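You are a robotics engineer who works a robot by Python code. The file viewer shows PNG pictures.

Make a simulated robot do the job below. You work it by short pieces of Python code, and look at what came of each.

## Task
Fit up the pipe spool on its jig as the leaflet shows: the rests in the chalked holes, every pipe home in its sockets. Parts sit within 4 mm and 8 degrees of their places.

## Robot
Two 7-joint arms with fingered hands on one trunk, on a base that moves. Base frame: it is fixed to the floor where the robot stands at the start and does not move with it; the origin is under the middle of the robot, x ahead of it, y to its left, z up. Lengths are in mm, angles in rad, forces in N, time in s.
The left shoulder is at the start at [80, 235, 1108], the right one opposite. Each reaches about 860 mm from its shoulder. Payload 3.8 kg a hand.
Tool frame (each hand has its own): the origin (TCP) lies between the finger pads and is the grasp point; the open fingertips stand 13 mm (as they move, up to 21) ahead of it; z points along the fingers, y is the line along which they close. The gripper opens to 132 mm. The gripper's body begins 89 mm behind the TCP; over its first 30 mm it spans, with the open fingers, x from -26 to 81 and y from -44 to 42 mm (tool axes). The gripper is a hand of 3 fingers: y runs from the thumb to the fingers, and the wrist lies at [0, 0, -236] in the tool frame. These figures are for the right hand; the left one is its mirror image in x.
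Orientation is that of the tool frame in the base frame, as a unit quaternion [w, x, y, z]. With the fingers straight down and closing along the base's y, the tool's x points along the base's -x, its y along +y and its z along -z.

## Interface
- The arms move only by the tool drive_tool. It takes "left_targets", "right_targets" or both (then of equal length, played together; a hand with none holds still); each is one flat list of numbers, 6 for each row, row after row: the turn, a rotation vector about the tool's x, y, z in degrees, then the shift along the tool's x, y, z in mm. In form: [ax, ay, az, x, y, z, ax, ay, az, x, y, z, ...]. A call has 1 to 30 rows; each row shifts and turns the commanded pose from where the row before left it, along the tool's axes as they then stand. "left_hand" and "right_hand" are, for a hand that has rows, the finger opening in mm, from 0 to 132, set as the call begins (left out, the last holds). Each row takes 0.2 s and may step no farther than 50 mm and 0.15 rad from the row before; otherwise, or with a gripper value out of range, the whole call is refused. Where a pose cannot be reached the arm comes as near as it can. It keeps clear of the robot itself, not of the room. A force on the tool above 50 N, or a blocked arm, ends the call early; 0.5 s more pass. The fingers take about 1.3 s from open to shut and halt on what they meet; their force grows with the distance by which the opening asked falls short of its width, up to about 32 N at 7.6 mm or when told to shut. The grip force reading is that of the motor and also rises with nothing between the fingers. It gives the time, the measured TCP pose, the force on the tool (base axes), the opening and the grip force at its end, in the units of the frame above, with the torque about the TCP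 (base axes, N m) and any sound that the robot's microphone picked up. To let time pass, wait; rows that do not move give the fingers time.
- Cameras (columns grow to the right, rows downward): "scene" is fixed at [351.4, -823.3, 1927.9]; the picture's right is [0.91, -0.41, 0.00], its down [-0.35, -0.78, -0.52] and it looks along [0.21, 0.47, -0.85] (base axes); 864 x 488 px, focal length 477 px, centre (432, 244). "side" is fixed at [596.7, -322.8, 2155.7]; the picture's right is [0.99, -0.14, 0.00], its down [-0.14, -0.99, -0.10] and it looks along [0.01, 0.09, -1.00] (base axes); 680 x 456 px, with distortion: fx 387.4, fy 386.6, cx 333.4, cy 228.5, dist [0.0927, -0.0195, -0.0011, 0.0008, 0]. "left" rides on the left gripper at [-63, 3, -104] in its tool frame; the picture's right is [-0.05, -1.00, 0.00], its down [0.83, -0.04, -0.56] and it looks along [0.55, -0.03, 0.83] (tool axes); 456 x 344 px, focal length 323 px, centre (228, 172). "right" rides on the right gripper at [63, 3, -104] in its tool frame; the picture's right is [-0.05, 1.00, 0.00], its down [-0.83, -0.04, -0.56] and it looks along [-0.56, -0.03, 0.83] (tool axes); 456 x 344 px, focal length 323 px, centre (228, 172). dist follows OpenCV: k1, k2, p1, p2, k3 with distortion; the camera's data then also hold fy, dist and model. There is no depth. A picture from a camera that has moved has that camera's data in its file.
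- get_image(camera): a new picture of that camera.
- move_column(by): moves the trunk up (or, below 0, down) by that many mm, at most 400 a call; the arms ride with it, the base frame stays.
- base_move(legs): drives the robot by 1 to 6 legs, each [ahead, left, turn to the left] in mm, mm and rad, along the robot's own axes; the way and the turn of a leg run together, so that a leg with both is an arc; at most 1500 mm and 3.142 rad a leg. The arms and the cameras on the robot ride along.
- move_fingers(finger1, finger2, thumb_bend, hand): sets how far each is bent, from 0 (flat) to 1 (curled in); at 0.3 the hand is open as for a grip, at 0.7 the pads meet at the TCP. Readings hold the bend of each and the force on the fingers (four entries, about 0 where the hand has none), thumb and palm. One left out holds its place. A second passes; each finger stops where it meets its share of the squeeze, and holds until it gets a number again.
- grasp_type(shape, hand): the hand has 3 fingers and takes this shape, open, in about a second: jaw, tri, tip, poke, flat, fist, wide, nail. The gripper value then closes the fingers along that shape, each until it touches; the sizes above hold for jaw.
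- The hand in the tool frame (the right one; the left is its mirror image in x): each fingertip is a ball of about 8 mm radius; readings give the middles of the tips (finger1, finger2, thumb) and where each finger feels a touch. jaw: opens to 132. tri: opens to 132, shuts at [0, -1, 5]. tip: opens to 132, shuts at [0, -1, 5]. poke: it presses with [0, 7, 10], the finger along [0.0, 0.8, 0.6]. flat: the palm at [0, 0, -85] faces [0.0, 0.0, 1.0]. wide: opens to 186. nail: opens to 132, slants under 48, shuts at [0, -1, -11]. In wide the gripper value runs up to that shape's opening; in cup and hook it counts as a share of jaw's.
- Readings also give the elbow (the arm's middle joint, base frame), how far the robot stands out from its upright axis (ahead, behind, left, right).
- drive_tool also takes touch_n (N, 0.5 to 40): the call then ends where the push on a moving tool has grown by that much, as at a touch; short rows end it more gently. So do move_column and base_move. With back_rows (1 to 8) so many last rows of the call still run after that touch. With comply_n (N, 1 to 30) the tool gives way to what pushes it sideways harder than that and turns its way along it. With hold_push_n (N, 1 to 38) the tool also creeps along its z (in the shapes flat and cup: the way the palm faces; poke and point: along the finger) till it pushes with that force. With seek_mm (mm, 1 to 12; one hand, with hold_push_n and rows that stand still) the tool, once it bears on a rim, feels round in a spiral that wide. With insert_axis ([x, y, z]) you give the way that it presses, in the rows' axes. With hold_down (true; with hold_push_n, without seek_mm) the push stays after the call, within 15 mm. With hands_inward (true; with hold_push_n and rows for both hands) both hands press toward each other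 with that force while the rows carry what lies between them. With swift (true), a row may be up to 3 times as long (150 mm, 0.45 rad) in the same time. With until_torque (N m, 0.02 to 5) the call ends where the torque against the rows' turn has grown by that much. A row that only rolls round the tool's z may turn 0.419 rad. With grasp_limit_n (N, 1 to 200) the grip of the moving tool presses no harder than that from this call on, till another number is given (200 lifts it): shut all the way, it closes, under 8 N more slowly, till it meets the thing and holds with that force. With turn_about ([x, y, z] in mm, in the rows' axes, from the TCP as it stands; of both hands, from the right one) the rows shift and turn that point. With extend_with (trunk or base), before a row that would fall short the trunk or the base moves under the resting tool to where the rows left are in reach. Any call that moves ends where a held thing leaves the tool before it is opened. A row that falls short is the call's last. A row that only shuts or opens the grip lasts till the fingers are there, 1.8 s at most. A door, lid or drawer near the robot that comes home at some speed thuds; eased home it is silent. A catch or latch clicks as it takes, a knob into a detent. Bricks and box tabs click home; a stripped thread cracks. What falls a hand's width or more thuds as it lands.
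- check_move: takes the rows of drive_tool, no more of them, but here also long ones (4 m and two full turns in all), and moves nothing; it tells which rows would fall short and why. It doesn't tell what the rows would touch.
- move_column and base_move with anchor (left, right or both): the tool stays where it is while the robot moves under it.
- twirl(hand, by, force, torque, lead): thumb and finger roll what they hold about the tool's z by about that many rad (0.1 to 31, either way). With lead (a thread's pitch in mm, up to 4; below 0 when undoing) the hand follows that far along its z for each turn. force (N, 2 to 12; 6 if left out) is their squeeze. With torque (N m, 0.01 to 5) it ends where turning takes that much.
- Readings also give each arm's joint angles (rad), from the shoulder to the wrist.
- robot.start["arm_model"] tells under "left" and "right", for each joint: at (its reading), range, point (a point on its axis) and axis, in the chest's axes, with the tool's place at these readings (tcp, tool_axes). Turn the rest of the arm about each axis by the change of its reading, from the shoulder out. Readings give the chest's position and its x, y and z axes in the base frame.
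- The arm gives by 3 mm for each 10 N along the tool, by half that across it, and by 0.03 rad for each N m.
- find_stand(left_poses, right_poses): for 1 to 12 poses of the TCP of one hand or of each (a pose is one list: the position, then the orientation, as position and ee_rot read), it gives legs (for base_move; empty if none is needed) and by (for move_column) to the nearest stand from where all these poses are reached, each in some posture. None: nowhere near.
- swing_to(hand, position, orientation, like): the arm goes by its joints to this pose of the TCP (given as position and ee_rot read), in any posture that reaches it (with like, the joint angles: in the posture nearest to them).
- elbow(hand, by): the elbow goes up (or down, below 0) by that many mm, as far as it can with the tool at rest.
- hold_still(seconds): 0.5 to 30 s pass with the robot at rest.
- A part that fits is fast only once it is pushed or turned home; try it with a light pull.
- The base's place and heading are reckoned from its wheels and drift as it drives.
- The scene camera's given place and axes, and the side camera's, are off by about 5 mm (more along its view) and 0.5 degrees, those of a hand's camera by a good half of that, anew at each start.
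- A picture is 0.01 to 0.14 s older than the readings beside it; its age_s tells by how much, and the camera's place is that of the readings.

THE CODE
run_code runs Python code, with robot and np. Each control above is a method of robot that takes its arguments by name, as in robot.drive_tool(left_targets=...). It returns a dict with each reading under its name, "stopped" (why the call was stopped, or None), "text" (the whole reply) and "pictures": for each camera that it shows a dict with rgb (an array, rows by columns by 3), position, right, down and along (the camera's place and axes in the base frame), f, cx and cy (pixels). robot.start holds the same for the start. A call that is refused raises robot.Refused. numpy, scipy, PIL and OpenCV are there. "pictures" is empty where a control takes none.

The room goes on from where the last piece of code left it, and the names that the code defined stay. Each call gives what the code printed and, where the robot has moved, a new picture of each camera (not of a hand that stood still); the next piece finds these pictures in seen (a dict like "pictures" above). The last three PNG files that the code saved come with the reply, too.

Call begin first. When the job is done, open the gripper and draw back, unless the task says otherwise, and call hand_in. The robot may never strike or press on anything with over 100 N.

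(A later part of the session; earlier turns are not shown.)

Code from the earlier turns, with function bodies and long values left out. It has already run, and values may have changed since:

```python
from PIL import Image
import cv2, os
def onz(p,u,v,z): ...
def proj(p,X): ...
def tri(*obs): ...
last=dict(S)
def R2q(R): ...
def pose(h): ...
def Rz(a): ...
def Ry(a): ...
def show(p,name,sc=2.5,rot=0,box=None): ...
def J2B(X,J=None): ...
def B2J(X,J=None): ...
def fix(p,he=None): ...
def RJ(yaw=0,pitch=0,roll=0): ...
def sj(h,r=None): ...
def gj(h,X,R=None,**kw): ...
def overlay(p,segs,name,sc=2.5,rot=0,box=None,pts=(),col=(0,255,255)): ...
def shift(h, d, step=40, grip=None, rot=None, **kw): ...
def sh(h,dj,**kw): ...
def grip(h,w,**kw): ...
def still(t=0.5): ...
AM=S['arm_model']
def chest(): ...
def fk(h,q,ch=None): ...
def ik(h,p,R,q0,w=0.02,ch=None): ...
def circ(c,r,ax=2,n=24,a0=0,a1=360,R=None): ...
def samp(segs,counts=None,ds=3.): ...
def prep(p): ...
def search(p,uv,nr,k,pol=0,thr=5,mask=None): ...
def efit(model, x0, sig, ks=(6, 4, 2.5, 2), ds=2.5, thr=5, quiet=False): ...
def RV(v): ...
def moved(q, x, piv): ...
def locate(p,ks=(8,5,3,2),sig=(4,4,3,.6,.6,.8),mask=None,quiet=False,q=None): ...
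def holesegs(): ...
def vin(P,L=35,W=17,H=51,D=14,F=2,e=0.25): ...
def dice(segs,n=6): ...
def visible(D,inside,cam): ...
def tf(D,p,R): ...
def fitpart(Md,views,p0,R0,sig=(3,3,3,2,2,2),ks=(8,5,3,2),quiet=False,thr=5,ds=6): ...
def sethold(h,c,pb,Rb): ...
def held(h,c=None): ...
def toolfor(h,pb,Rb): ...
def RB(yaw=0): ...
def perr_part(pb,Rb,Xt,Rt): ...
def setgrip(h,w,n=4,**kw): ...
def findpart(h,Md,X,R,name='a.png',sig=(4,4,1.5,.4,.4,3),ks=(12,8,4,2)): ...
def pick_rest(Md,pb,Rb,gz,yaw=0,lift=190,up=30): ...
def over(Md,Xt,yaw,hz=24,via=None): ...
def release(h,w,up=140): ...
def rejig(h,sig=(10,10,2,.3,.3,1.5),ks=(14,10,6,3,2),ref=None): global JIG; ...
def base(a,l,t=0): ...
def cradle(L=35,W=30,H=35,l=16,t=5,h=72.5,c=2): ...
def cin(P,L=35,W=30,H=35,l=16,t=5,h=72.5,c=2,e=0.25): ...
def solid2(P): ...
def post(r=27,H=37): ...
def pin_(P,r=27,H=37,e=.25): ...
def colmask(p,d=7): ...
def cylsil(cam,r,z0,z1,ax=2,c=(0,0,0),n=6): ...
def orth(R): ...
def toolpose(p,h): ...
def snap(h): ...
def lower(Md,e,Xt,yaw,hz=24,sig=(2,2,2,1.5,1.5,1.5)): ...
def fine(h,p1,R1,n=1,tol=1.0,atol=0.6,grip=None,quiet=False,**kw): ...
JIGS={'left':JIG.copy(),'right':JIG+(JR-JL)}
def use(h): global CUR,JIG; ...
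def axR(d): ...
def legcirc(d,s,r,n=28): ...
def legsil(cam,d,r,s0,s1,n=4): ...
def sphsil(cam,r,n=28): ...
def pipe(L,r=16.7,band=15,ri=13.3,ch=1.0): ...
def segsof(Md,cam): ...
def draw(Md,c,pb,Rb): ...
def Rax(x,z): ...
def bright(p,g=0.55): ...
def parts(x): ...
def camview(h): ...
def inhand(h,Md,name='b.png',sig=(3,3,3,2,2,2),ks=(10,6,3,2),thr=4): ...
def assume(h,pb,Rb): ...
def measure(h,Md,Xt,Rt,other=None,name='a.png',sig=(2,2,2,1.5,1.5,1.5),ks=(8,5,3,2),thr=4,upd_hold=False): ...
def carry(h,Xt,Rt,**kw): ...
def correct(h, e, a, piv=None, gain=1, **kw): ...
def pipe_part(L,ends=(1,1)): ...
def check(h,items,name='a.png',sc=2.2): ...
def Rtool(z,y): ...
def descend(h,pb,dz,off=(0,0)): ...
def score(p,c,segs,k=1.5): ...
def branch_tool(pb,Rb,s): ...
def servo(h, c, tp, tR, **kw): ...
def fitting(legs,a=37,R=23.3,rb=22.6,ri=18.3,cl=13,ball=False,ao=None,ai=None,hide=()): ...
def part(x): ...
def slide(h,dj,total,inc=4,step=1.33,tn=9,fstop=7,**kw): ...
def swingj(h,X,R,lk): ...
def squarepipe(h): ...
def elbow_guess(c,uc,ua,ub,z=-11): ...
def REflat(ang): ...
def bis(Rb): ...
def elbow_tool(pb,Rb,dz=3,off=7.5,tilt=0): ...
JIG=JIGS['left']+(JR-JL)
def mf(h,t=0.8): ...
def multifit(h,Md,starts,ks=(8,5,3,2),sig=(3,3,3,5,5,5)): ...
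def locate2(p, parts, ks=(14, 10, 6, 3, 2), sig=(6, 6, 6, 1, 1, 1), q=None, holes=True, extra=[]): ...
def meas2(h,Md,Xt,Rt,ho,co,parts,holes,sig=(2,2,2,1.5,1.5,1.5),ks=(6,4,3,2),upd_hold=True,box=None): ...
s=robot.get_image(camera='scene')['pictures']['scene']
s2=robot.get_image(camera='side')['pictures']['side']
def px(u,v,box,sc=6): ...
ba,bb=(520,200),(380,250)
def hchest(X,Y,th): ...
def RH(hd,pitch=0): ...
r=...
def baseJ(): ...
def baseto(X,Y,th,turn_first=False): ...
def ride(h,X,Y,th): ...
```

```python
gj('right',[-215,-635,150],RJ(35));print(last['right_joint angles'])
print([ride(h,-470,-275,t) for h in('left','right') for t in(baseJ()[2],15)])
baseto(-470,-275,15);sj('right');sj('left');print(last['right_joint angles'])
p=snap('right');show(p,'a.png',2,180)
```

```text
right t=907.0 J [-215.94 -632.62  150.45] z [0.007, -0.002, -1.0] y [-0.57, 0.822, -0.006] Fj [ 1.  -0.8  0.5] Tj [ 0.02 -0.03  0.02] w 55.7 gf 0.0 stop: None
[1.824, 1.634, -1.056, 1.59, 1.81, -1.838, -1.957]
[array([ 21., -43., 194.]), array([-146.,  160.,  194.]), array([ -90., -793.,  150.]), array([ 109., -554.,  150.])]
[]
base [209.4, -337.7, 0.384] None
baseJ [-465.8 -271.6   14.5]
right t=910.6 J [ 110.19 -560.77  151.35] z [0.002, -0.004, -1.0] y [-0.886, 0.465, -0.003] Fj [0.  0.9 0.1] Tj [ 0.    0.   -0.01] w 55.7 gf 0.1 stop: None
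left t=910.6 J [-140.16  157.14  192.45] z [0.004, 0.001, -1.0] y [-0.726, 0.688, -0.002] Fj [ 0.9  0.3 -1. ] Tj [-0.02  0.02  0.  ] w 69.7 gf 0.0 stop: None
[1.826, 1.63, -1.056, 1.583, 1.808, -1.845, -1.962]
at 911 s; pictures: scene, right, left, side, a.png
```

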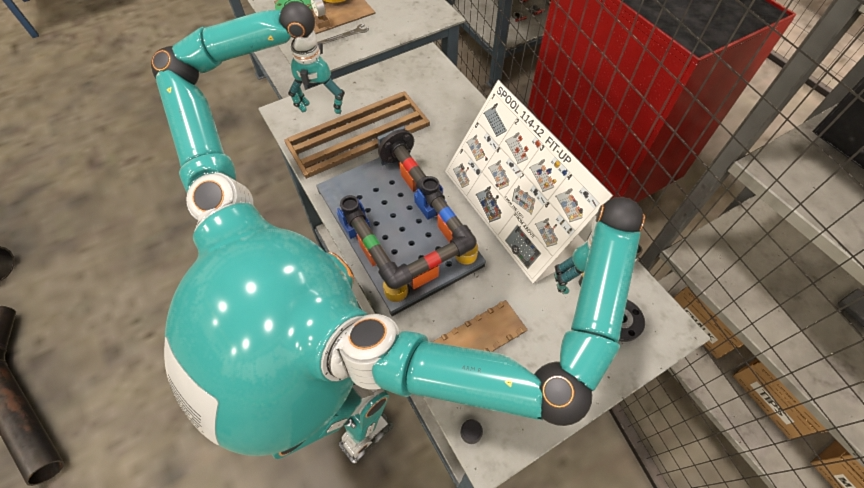

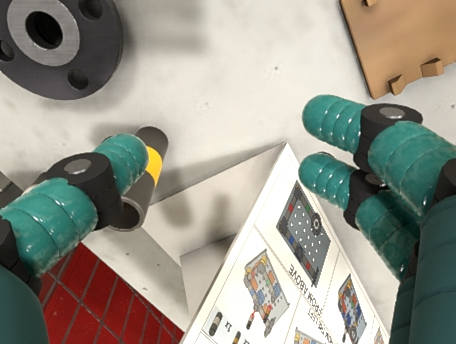

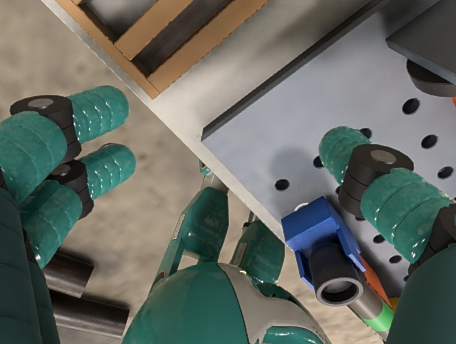

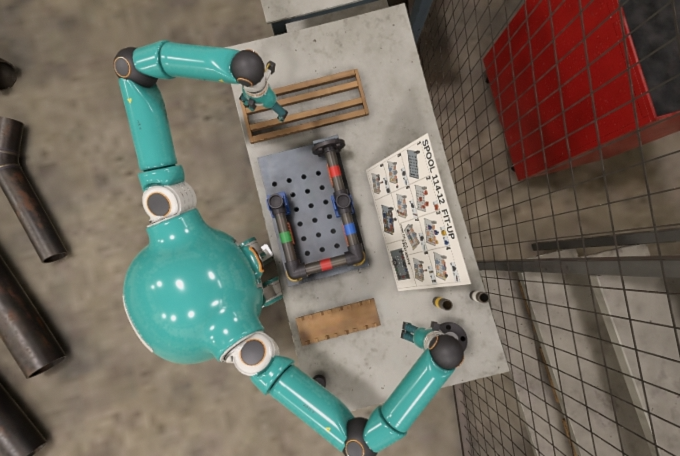

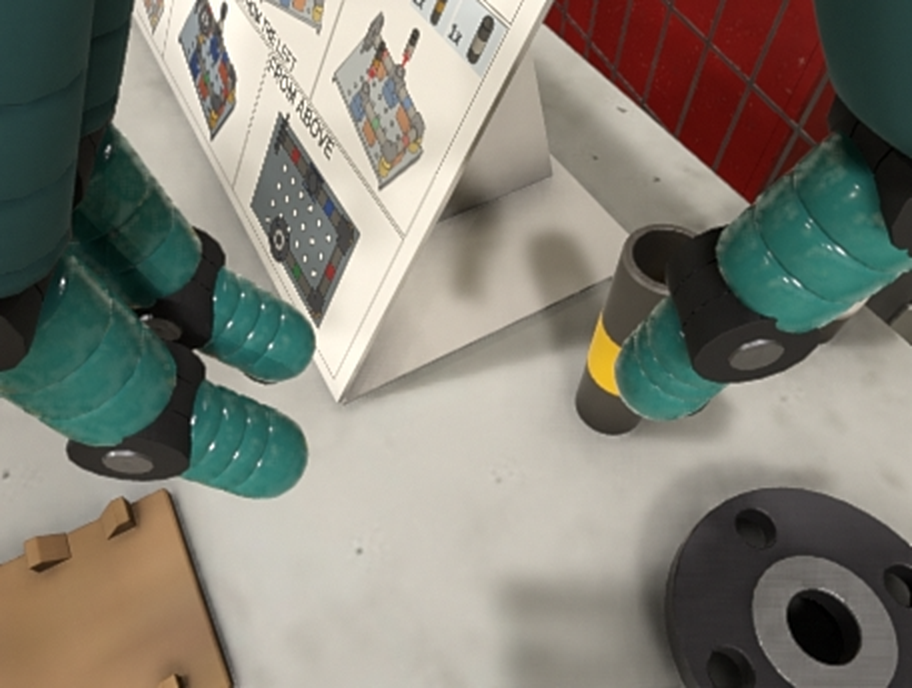

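```python
c=fix(p);tz=JIG[2]-33.5
def un(u,v,sc=2): return 456-u/sc,344-v/sc
print('leaflet corner',B2J(onz(c,*un(341,404),tz)),'yellow base',B2J(onz(c,*un(608,408),tz)))
gj('right',[200,-580,140],RJ(55),grip=110);still();pA=snap('right');cA=fix(pA);show(pA,'a.png',2,180)
gj('right',[215,-640,110],RJ(70));still();pB=snap('right');cB=fix(pB);show(pB,'b.png',2,180);print(last['right_joint angles'])
```

```text
leaflet corner [ 106.38 -453.27  -33.5 ] yellow base [ 219.1  -521.08  -33.5 ]
right t=911.6 J [ 200.13 -578.63  138.45] z [-0.005, 0.002, -1.0] y [-0.819, 0.573, 0.005] Fj [ 0.6  1.2 -0.7] Tj [-0.01 -0.02  0.02] w 107.8 gf 0.0 stop: None
right t=913.0 J [ 215.72 -638.88  109.95] z [-0.007, 0.003, -1.0] y [-0.939, 0.344, 0.007] Fj [-0.2 -0.4  0.3] Tj [-0.02  0.01 -0.02] w 109.2 gf 0.0 stop: None
[1.803, 1.388, -1.089, 0.904, 1.583, -1.819, -2.583]
at 913 s; pictures: scene, right, side, a.png, b.png
```

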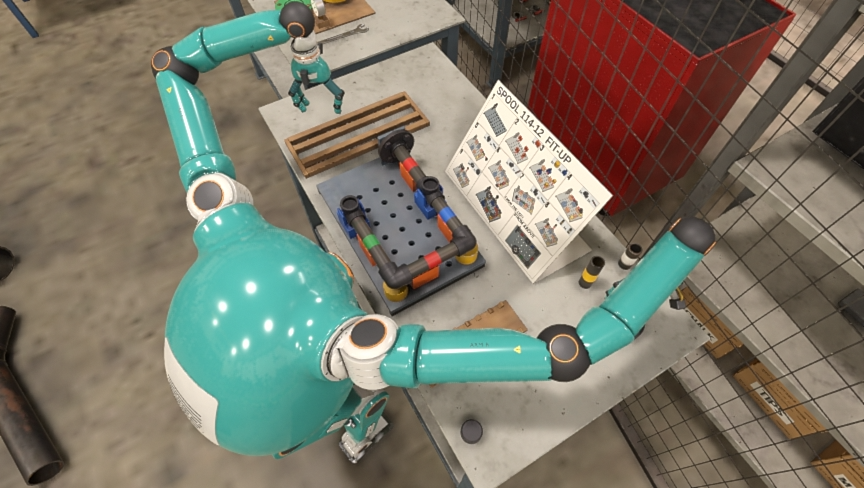

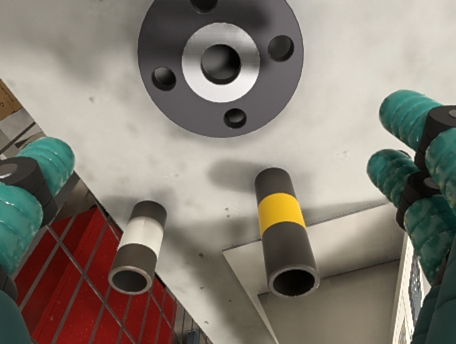

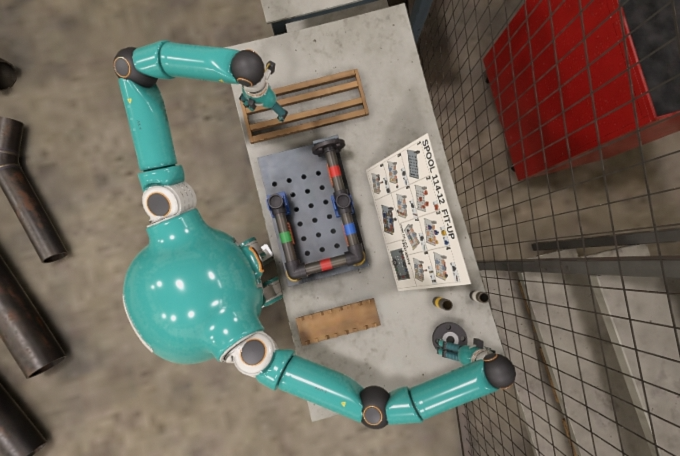

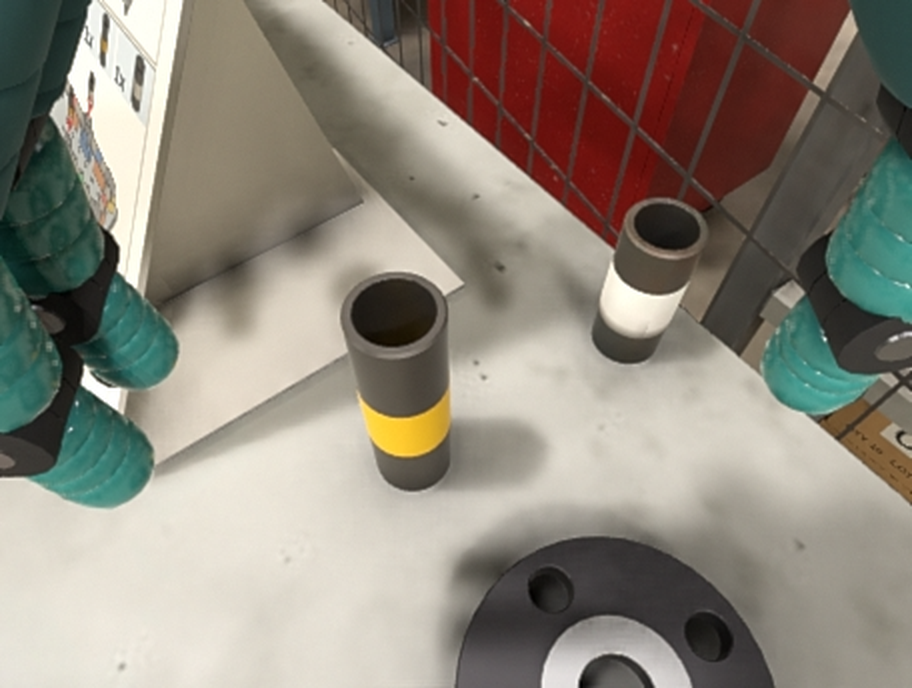

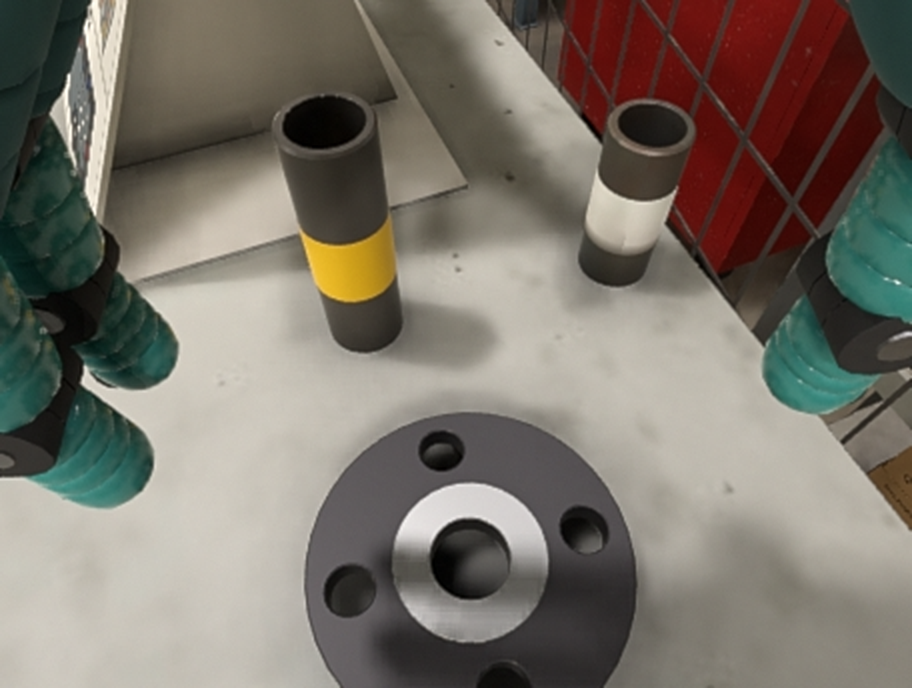

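```python
def RUP(yaw=0): return Rax([0,0,1],Rz(yaw)[:,0])
def fit_riser(views,X0,L0):
    def mod(x):
        Md=pipe(L0+x[3],16.75,16.5+x[4]);pb=J2B([X0[0]+x[0],X0[1]+x[1],-33.5+x[2]+(L0+x[3])/2]);out=[]
        for (p,c),v in zip(views,vis):
            cam=RUP().T@(c['position']-pb);D=np.concatenate([Md['D'],Md['sil'](cam)]);out.append((p,c,tf(D[v],pb,RUP()),0,None))
        return out
    Md=pipe(L0,16.75,16.5);pb=J2B([X0[0],X0[1],-33.5+L0/2]);vis=[]
    for p,c in views:
        cam=RUP().T@(c['position']-pb);D=np.concatenate([Md['D'],Md['sil'](cam)]);vis.append(visible(D,Md['inside'],cam))
    x=efit(mod,np.zeros(5),(4,4,3,4,1),(8,5,3,2),ds=4,thr=4)
    return np.array([X0[0]+x[0],X0[1]+x[1],-33.5+x[2]]),L0+x[3],[m[2] for m in mod(x)]
Yt,r_=tri((cA,*un(395,312)),(cB,*un(325,120)));Wt,r2=tri((cA,*un(665,226)),(cB,*un(651,124)));Ft,r3=tri((cA,*un(550,589)),(cB,*un(441,450)))
Yt,Wt=B2J(Yt),B2J(Wt);print(Yt,r_,Wt,r2,B2J(Ft),r3)
YB,LY,sy=fit_riser([(pA,cA),(pB,cB)],Yt,Yt[2]+33.5);WB,LW,sw=fit_riser([(pA,cA),(pB,cB)],Wt,Wt[2]+33.5);print(YB,LY,WB,LW)
Image.fromarray(np.hstack([overlay(c_,list(a_)+list(b_),None,2,180) for c_,a_,b_ in zip((cA,cB),sy,sw)])).save('a.png')
print('table far edge',B2J(onz(cB,*un(560,100),tz)),B2J(onz(cB,*un(880,480),tz)),'stand back corner',B2J(onz(cB,*un(467,186),tz)))
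```

```text
[ 216.59 -527.16   82.12] [0.2, 0.2] [ 335.93 -535.53   50.19] [0.0, 0.0] [ 221.21 -605.46   -2.36] [0.8, 0.8]
  fit n=202 med|e|=0.55 inl=0.68 [ 0.59  2.73  3.96 -6.59 -0.11]
  fit n=226 med|e|=0.44 inl=0.86 [ 2.18  0.9   3.2  -5.07 -0.49]
[ 217.18 -524.43  -29.54] 109.02403756588284 [ 338.12 -534.62  -30.3 ] 78.62486237534057
table far edge [ 375.53 -410.26  -33.5 ] [ 378.87 -671.36  -33.5 ] stand back corner [ 295.24 -456.06  -33.5 ]
at 913 s; pictures: a.png
```

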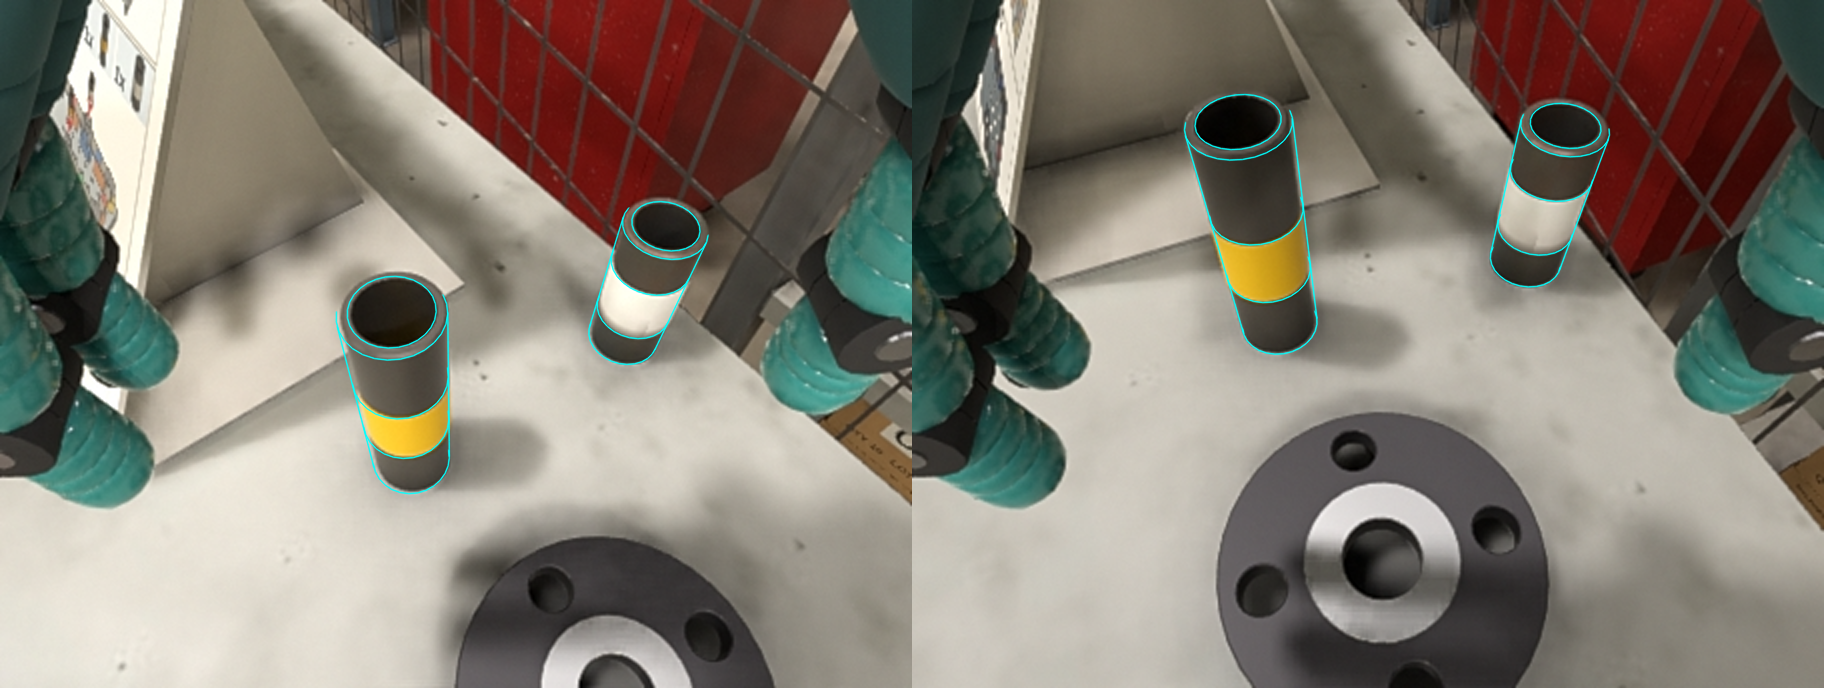

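```python
MYR=pipe(110,16.75,16.5);MWR=pipe(80,16.75,16.2)
gj('right',[217,-560,125],RJ(80),grip=52);gj('right',[217,-524,105],RJ(80),step=15,touch_n=5);print(last['right_joint angles'])
still();pC=snap('right');cC=fix(pC)
YB2,LY2,sy=fit_riser([(pC,cC)],YB,110);print(YB2,LY2)
pb,Rb=findpart('right',MYR,[YB[0],YB[1],24.5],RUP(),sig=(3,3,2,.3,.3,.1))
```

```text
right t=914.6 J [ 217.17 -564.84  125.55] z [0.004, 0.001, -1.0] y [-0.986, 0.169, -0.004] Fj [-1.  -0.8 -0.5] Tj [ 0.01 -0.    0.01] w 62.6 gf 0.6 stop: None
right t=916.8 J [ 217.04 -522.86  104.55] z [0.003, 0.002, -1.0] y [-0.984, 0.176, -0.003] Fj [-0.5 -0.3 -0.2] Tj [-0.01 -0.03 -0.02] w 52.1 gf 0.0 stop: None
[1.833, 1.269, -1.098, 1.091, 1.607, -1.799, -2.452]
  fit n=110 med|e|=0.24 inl=0.95 [ 2.14  2.37 -0.64  0.97  0.  ]
[ 219.32 -522.06  -34.14] 110.96659745426827
  fit n=109 med|e|=0.21 inl=0.95 [ 0.03 -0.12 -0.01 -0.03 -0.07 -0.  ]
  found [ 219.4  -522.15   21.7 ] [127.02   0.19 127.37]
at 917 s; pictures: scene, right, side, a.png
```

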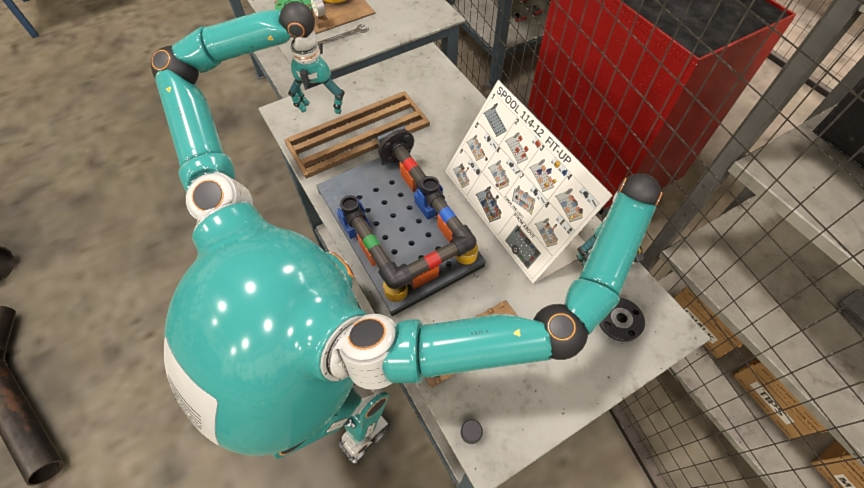

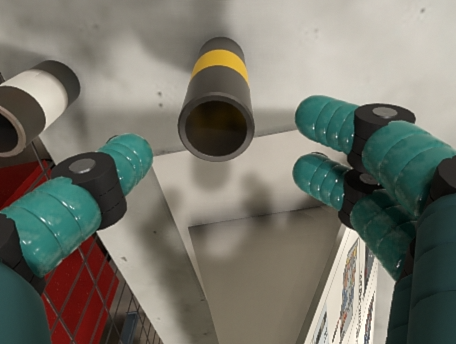

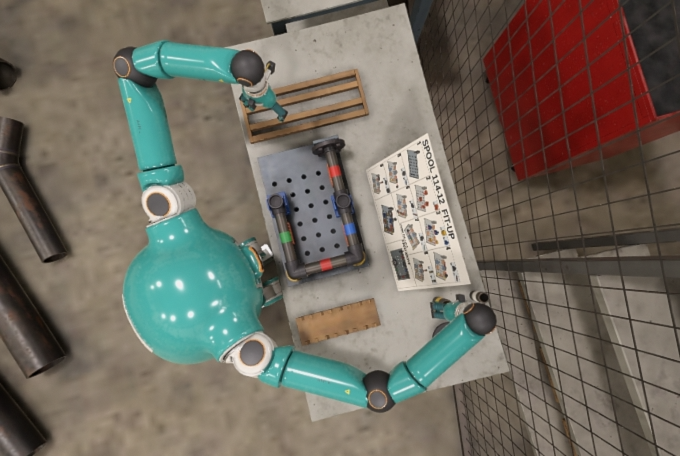

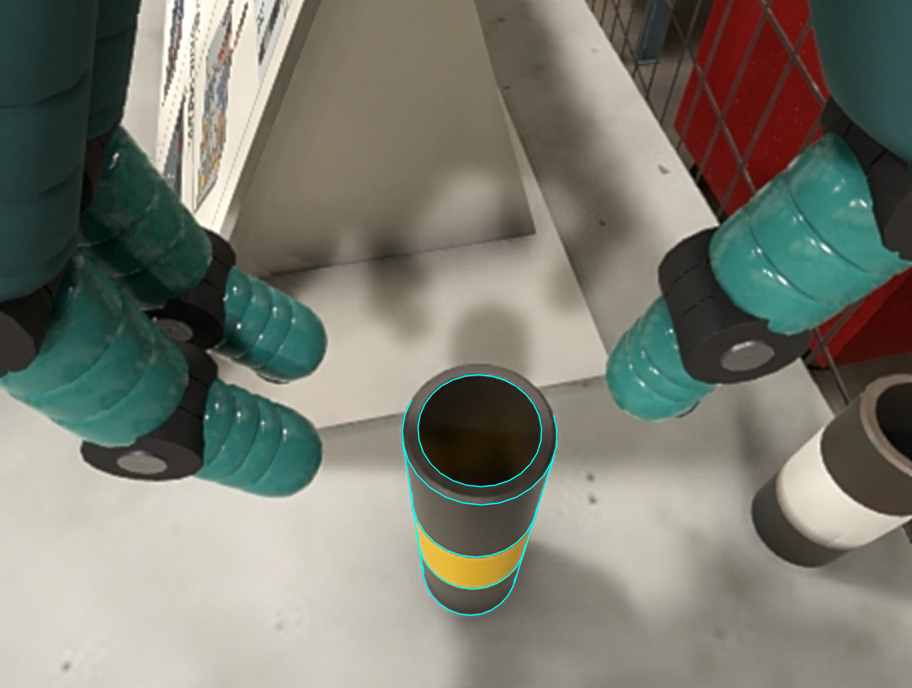

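```python
yj=Rz(JIG[3]).T@pose('right')[1][:,1]
descend('right',pb,17,off=-1.0*yj[:2])
still();p,c=camview('right');c['tp'],c['tR']=p['tp'],p['tR']
pb,Rb,segs=fitpart(MYR,[(p,c)],pb,RUP(),sig=(3,3,2,.3,.3,.1),ks=(10,6,3,2));rel=c['tR'].T@(pb-c['tp']);print('rel',rel)
d=c['tR']@np.array([rel[0],rel[1]-1.0,0]);shift('right',d)
grip('right',0);setgrip('right',0,n=2);assume('right',pb,Rb);print(last['right_finger forces'])
sh('right',[0,0,25],step=8)
inhand('right',MYR)
```

```text
right t=917.9 J [ 221.24 -521.6   103.85] z [0.002, 0.001, -1.0] y [-0.984, 0.178, -0.001] Fj [-0.1  0.2  0. ] Tj [-0.03 -0.02 -0.01] w 52.1 gf 0.0 stop: None
right t=920.9 J [ 220.7  -521.83   39.05] z [0.003, 0.002, -1.0] y [-0.984, 0.176, -0.003] Fj [-0.8 -0.4  0.5] Tj [0.   0.   0.02] w 52.1 gf 0.1 stop: None
  fit n=99 med|e|=0.25 inl=0.97 [ 0.    0.07 -0.08 -0.03  0.   -0.  ]
rel [ 0.17  1.02 16.29]
right t=923.4 J [ 220.78 -522.04   38.85] z [0.003, 0.002, -1.0] y [-0.984, 0.176, -0.003] Fj [-0.1  0.2 -0.3] Tj [0.03 0.04 0.  ] w 26.5 gf 22.8 stop: None
   tips [[11.7, 21.1, 4.8], [-12.3, 20.8, 4.9], [-0.2, -21.2, 4.6]] [7.1, 8.0, 0.0, 0.1, 15.2, 0.0]
right t=924.3 J [ 220.69 -521.93   38.65] z [0.003, 0.002, -1.0] y [-0.984, 0.176, -0.003] Fj [ 1.   0.7 -0.1] Tj [0.   0.03 0.  ] w 26.3 gf 29.1 stop: None
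[11.4, 13.0, 0.1, 0.1, 23.9, 0.0]
right t=925.5 J [ 221.05 -522.28   63.95] z [0.003, 0.002, -1.0] y [-0.984, 0.176, -0.003] Fj [ 0.5 -0.8 -2.7] Tj [-0.02 -0.02 -0.01] w 26.4 gf 31.9 stop: None
  fit n=55 med|e|=0.41 inl=0.84 [ 0.17  0.07 -0.17 -0.02 -0.17 -0.  ]
  in hand [ 0.11 -0.14 15.7 ] [[-0.008, 0.984, -0.179], [-0.016, -0.179, -0.984], [-1.0, -0.005, 0.017]]
at 926 s; pictures: scene, right, side, b.png
```

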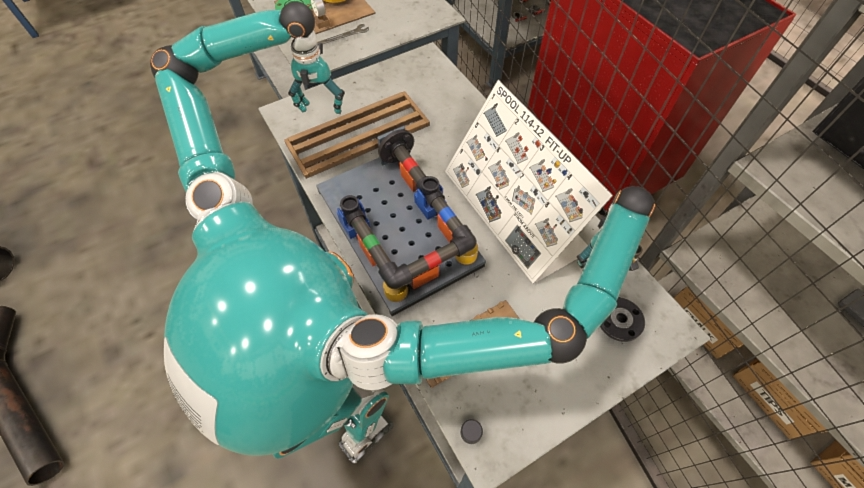

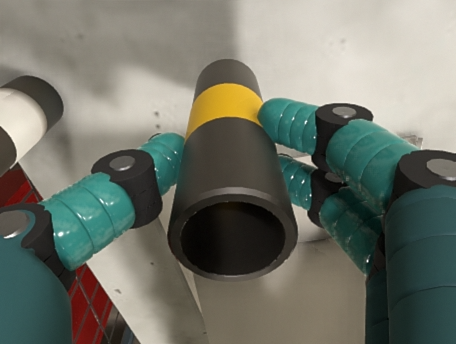

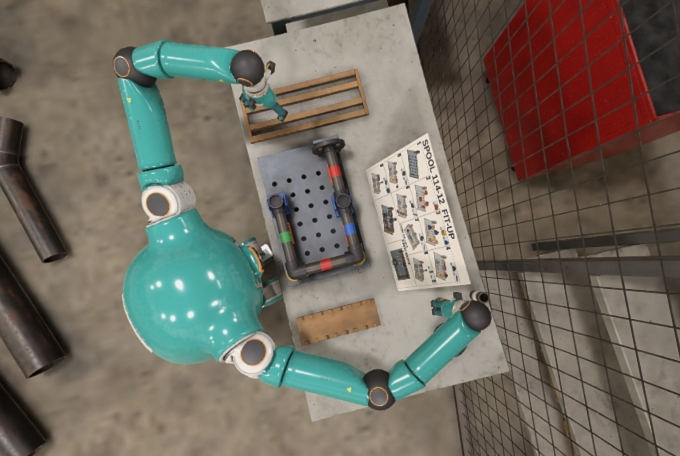

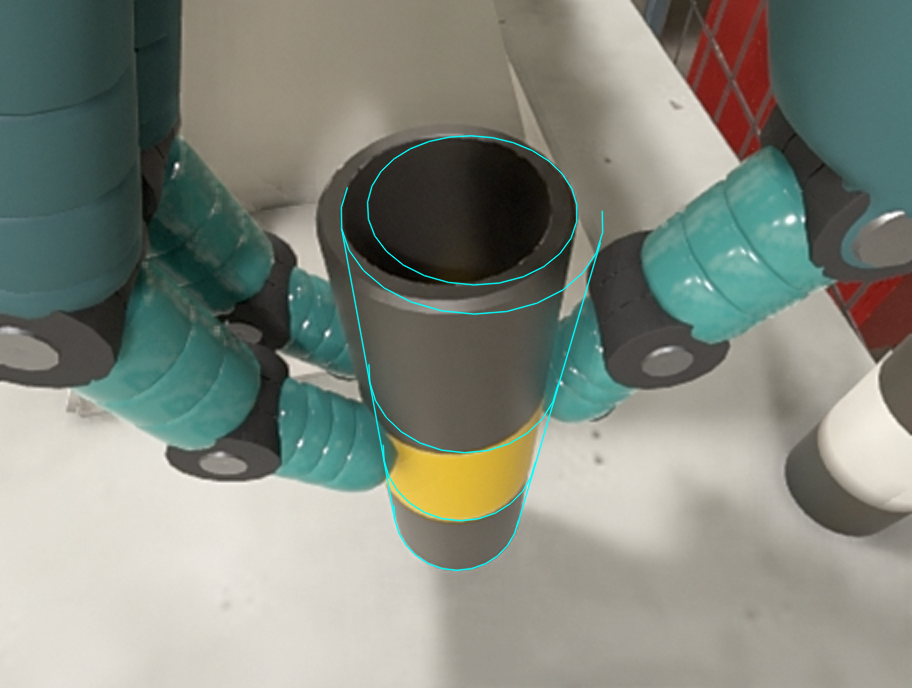

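```python
def bestfit(h,Md,p,c,pb0,Rb0,starts,sig=(3,3,3,3,3,3),ks=(10,6,3,2)):
    # several starts; keep the one whose edges are best supported
    best=None;prep(p)
    for dz,rv in starts:
        pb,Rb,segs=fitpart(Md,[(p,c)],pb0+c['tR']@np.array(dz,float),RV(c['tR']@np.array(rv,float))@Rb0,sig=sig,ks=ks,thr=4,quiet=True)
        P,Tn,C=samp(segs[0],None,3);uv=proj(c,P);t=proj(c,P+Tn*0.1)-uv;t/=np.linalg.norm(t,axis=1)[:,None]+1e-9
        s_,ok,g=search(p,np.clip(uv,-50,2000),np.c_[t[:,1],-t[:,0]],2,0,3,None);sc=np.mean(ok&(np.abs(s_)<1))
        if best is None or sc>best[0]:best=(sc,pb,Rb,segs)
    print('  best support %.2f'%best[0]);return best[1:]
ST=[([0,0,0],r_) for r_ in([0,0,0],[3,0,0],[-3,0,0],[0,3,0],[0,-3,0])]
def inhand2(h,Md,name='b.png',starts=ST):
    still();p,c=camview(h);c['tp'],c['tR']=p['tp'],p['tR']
    pb,Rb,segs=bestfit(h,Md,p,c,*held(h,c),starts);sethold(h,c,pb,Rb)
    overlay(bright(c,.75),segs[0],name,2,180 if h=='right' else 0);print(last[h+'_fingertips'],last[h+'_finger forces'])
inhand2('right',MYR,'a.png');still(3);inhand2('right',MYR)
```

```text
best support 0.71
  in hand [ 0.3   1.36 15.51] [[-0.009, 0.983, -0.181], [0.018, -0.181, -0.983], [-1.0, -0.013, -0.016]]
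[[12.3, 20.0, 5.3], [-12.3, 20.8, 4.9], [0.1, -20.0, 3.3]] [14.7, 15.7, 0.0, 0.1, 29.4, 0.0]
  best support 0.72
  in hand [ 0.28  1.37 15.51] [[-0.009, 0.983, -0.184], [0.018, -0.183, -0.983], [-1.0, -0.012, -0.016]]
[[12.3, 20.0, 5.3], [-12.3, 20.8, 4.9], [0.1, -20.0, 3.3]] [14.7, 15.7, 0.0, 0.1, 29.4, 0.0]
at 930 s; pictures: scene, side, a.png, b.png
```

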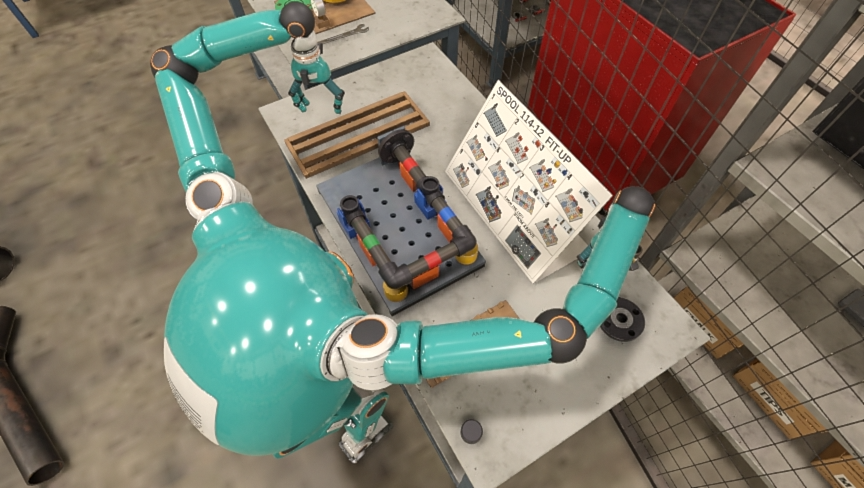

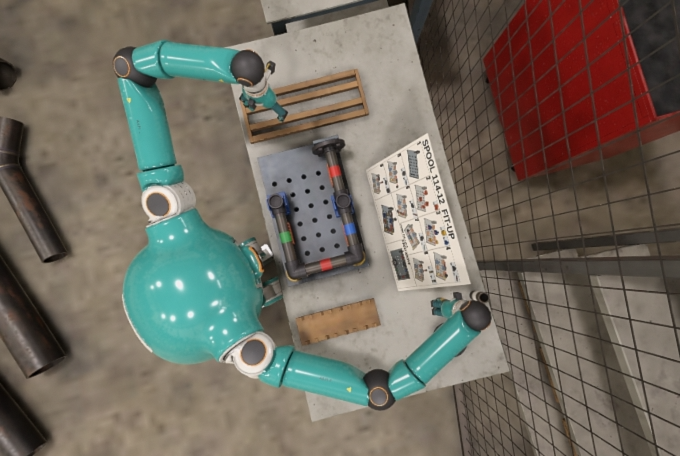

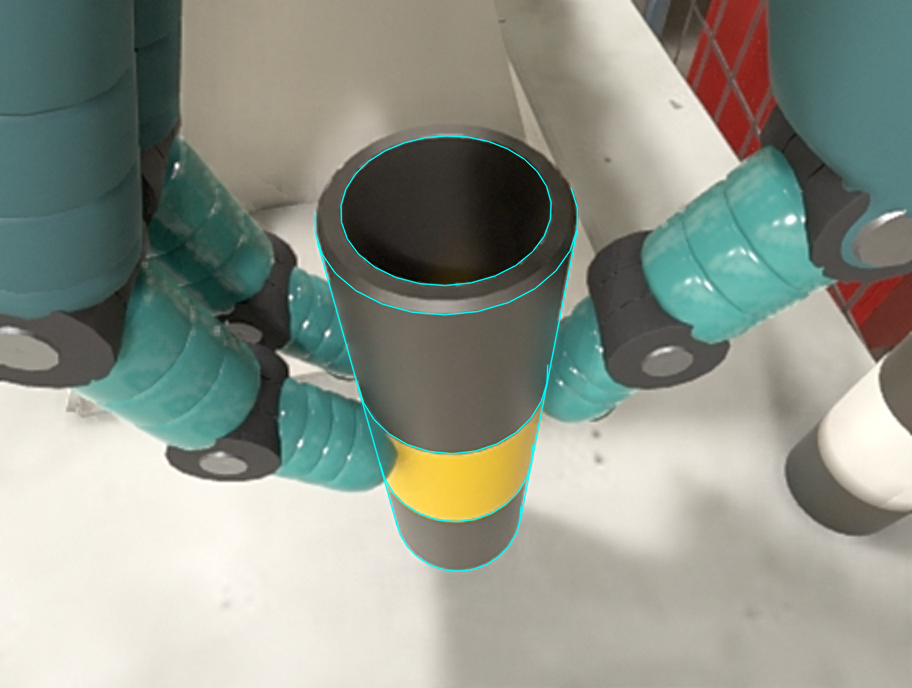

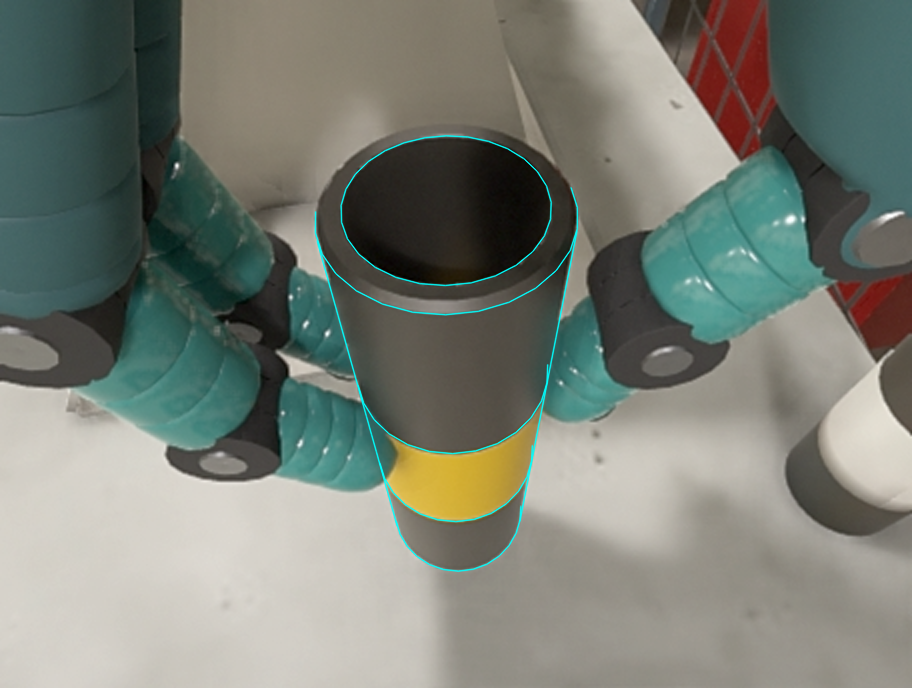

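```python
gj('right',[200,-550,130],RJ(80));gj('right',[60,-540,188],RJ(70));print(last['right_joint angles'])
gj('right',[-70,-300,190],RJ(75));print(last['right_joint angles'])
still();p=snap('right');overlay(fix(p),holesegs(),'a.png',2,180);
```

```text
right t=930.9 J [ 200.7  -550.47  129.85] z [0.0, 0.0, -1.0] y [-0.984, 0.178, 0.0] Fj [ 0.3  0.8 -2.8] Tj [-0.02 -0.02  0.  ] w 26.4 gf 32.2 stop: None
right t=932.3 J [  59.37 -539.17  187.25] z [0.0, -0.004, -1.0] y [-0.942, 0.336, -0.002] Fj [ 0.4 -0.1 -1.7] Tj [-0.02 -0.03  0.  ] w 26.4 gf 32.5 stop: None
[1.845, 1.674, -0.927, 1.744, 1.901, -1.948, -1.932]
right t=934.2 J [ -66.82 -298.89  192.15] z [-0.002, -0.001, -1.0] y [-0.965, 0.263, 0.001] Fj [-0.5 -0.4 -3. ] Tj [-0.01  0.02  0.01] w 26.3 gf 32.5 stop: None
[2.199, 1.145, -1.049, 2.019, 2.093, -1.827, -1.138]
at 935 s; pictures: scene, right, side, a.png
```

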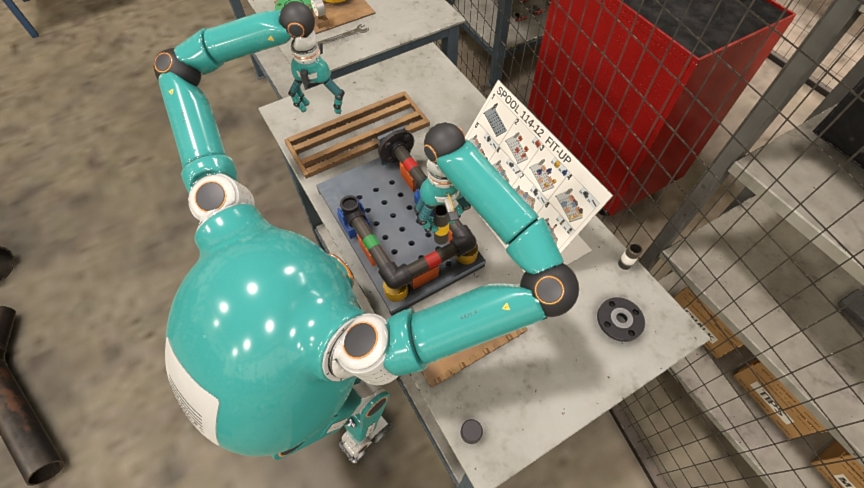

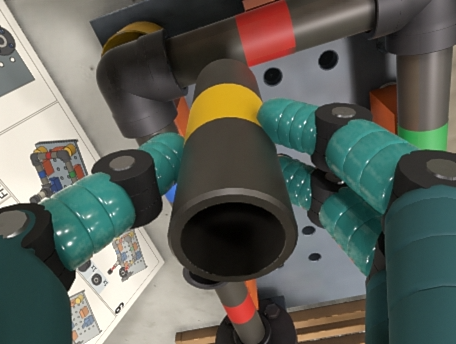

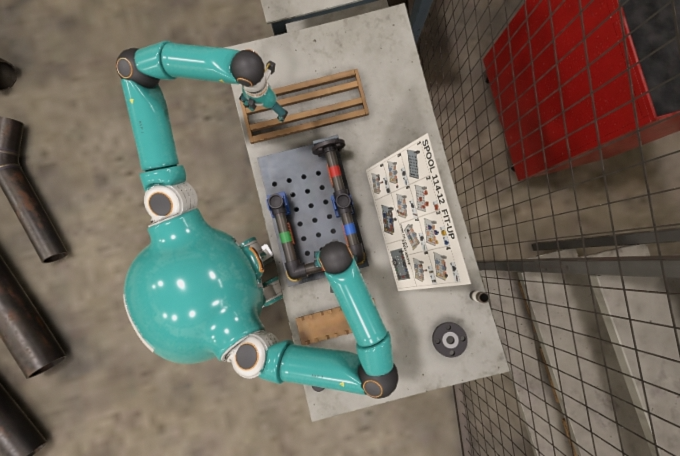

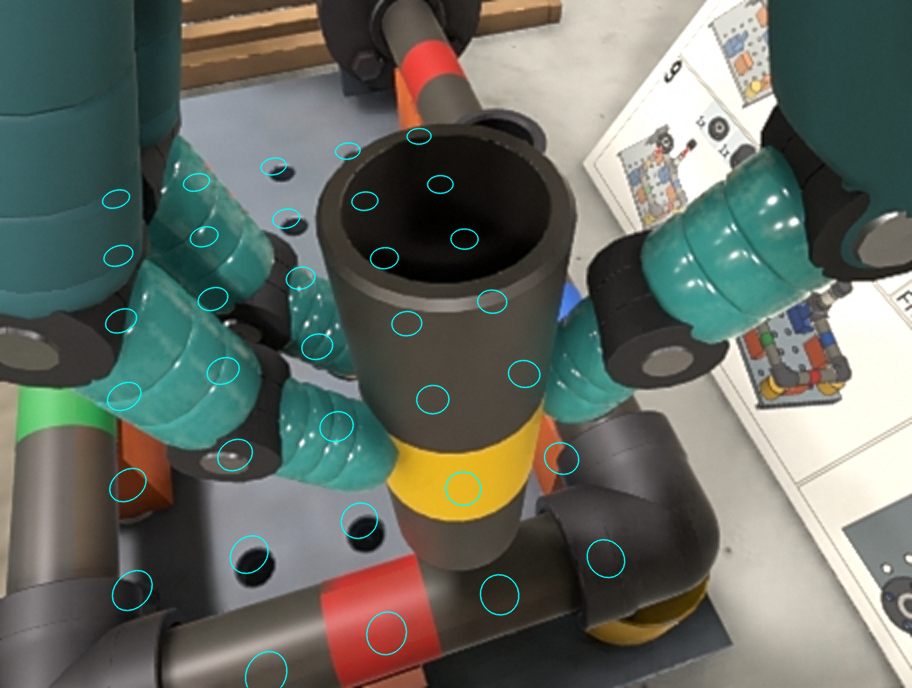

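```python
def heldmask(h,Md,c,grow=5):
    pb,Rb=held(h,c);uv=proj(c,tf(Md['D'],pb,Rb).reshape(-1,3));m=np.zeros(c['rgb'].shape[:2],np.uint8)
    cv2.fillConvexPoly(m,cv2.convexHull(np.round(uv).astype(np.int32)),1)
    return cv2.dilate(m,np.ones((2*grow+1,2*grow+1),np.uint8))>0
def rejig2(h,Md=None,sig=(10,10,2,.3,.3,1.5),ks=(14,10,6,3,2)):
    global JIG
    still();p=snap(h);mk=heldmask(h,Md,fix(p)) if Md else None
    c=locate(p,ks=ks,sig=sig,mask=mk);x=c['corr']
    R=Rz(x[5]);J=JIG.copy();J[:3]=p['tp']+R.T@(JIG[:3]-p['tp']-x[:3]);J[3]-=x[5];J[2]=JIG[2]
    print('JIG',JIG,'->',J,'holes',len(c['vis']));overlay(c,holesegs(),'c.png',1.7,180 if h=='right' else 0);d=J-JIG;JIG=J;return d
gj('right',[-30,-200,190],RJ(20));base(-90,0);sj('right');sj('left')
gj('right',[-130,-140,190],RJ(-30));print(last['right_joint angles'])
d=rejig2('right',MYR);d=d+rejig2('right',MYR,ks=(6,3,2));JIGS['left']=JIGS['left']+d
```

```text
right t=936.8 J [ -33.02 -201.26  190.15] z [0.004, -0.002, -1.0] y [-0.347, 0.938, -0.003] Fj [-0.6 -0.1 -2.4] Tj [-0.04  0.03 -0.03] w 26.8 gf 32.2 stop: None
[]
base [127.1, -380.0, 0.385] None
right t=938.5 J [-119.17 -222.93  189.85] z [0.002, -0.002, -1.0] y [-0.349, 0.937, -0.002] Fj [ 0.1  0.1 -2.4] Tj [-0.01  0.03 -0.01] w 26.8 gf 32.2 stop: None
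left t=938.5 J [-224.83  132.96  192.85] z [0.004, 0.001, -1.0] y [-0.726, 0.688, -0.002] Fj [0.  0.2 0.4] Tj [-0.02 -0.01  0.02] w 69.7 gf 0.1 stop: None
right t=940.2 J [-130.13 -138.99  189.75] z [0.003, -0.003, -1.0] y [0.498, 0.867, -0.001] Fj [ 0.2  0.6 -1.9] Tj [0.02 0.03 0.02] w 26.8 gf 32.2 stop: None
[2.431, 0.634, -1.384, 1.442, 2.053, -1.676, 0.567]
  fit n=133 med|e|=0.28 inl=0.93 [-1.33  7.08  1.14  0.08 -0.03  0.7 ]
JIG [635.83  -7.75 892.65   7.48] -> [638.99 -16.24 892.65   6.78] holes 10
  fit n=135 med|e|=0.26 inl=0.93 [-0.04  0.15  1.05  0.04 -0.03 -0.  ]
JIG [638.99 -16.24 892.65   6.78] -> [639.02 -16.38 892.65   6.78] holes 11
at 941 s; pictures: scene, right, left, side, c.png
```

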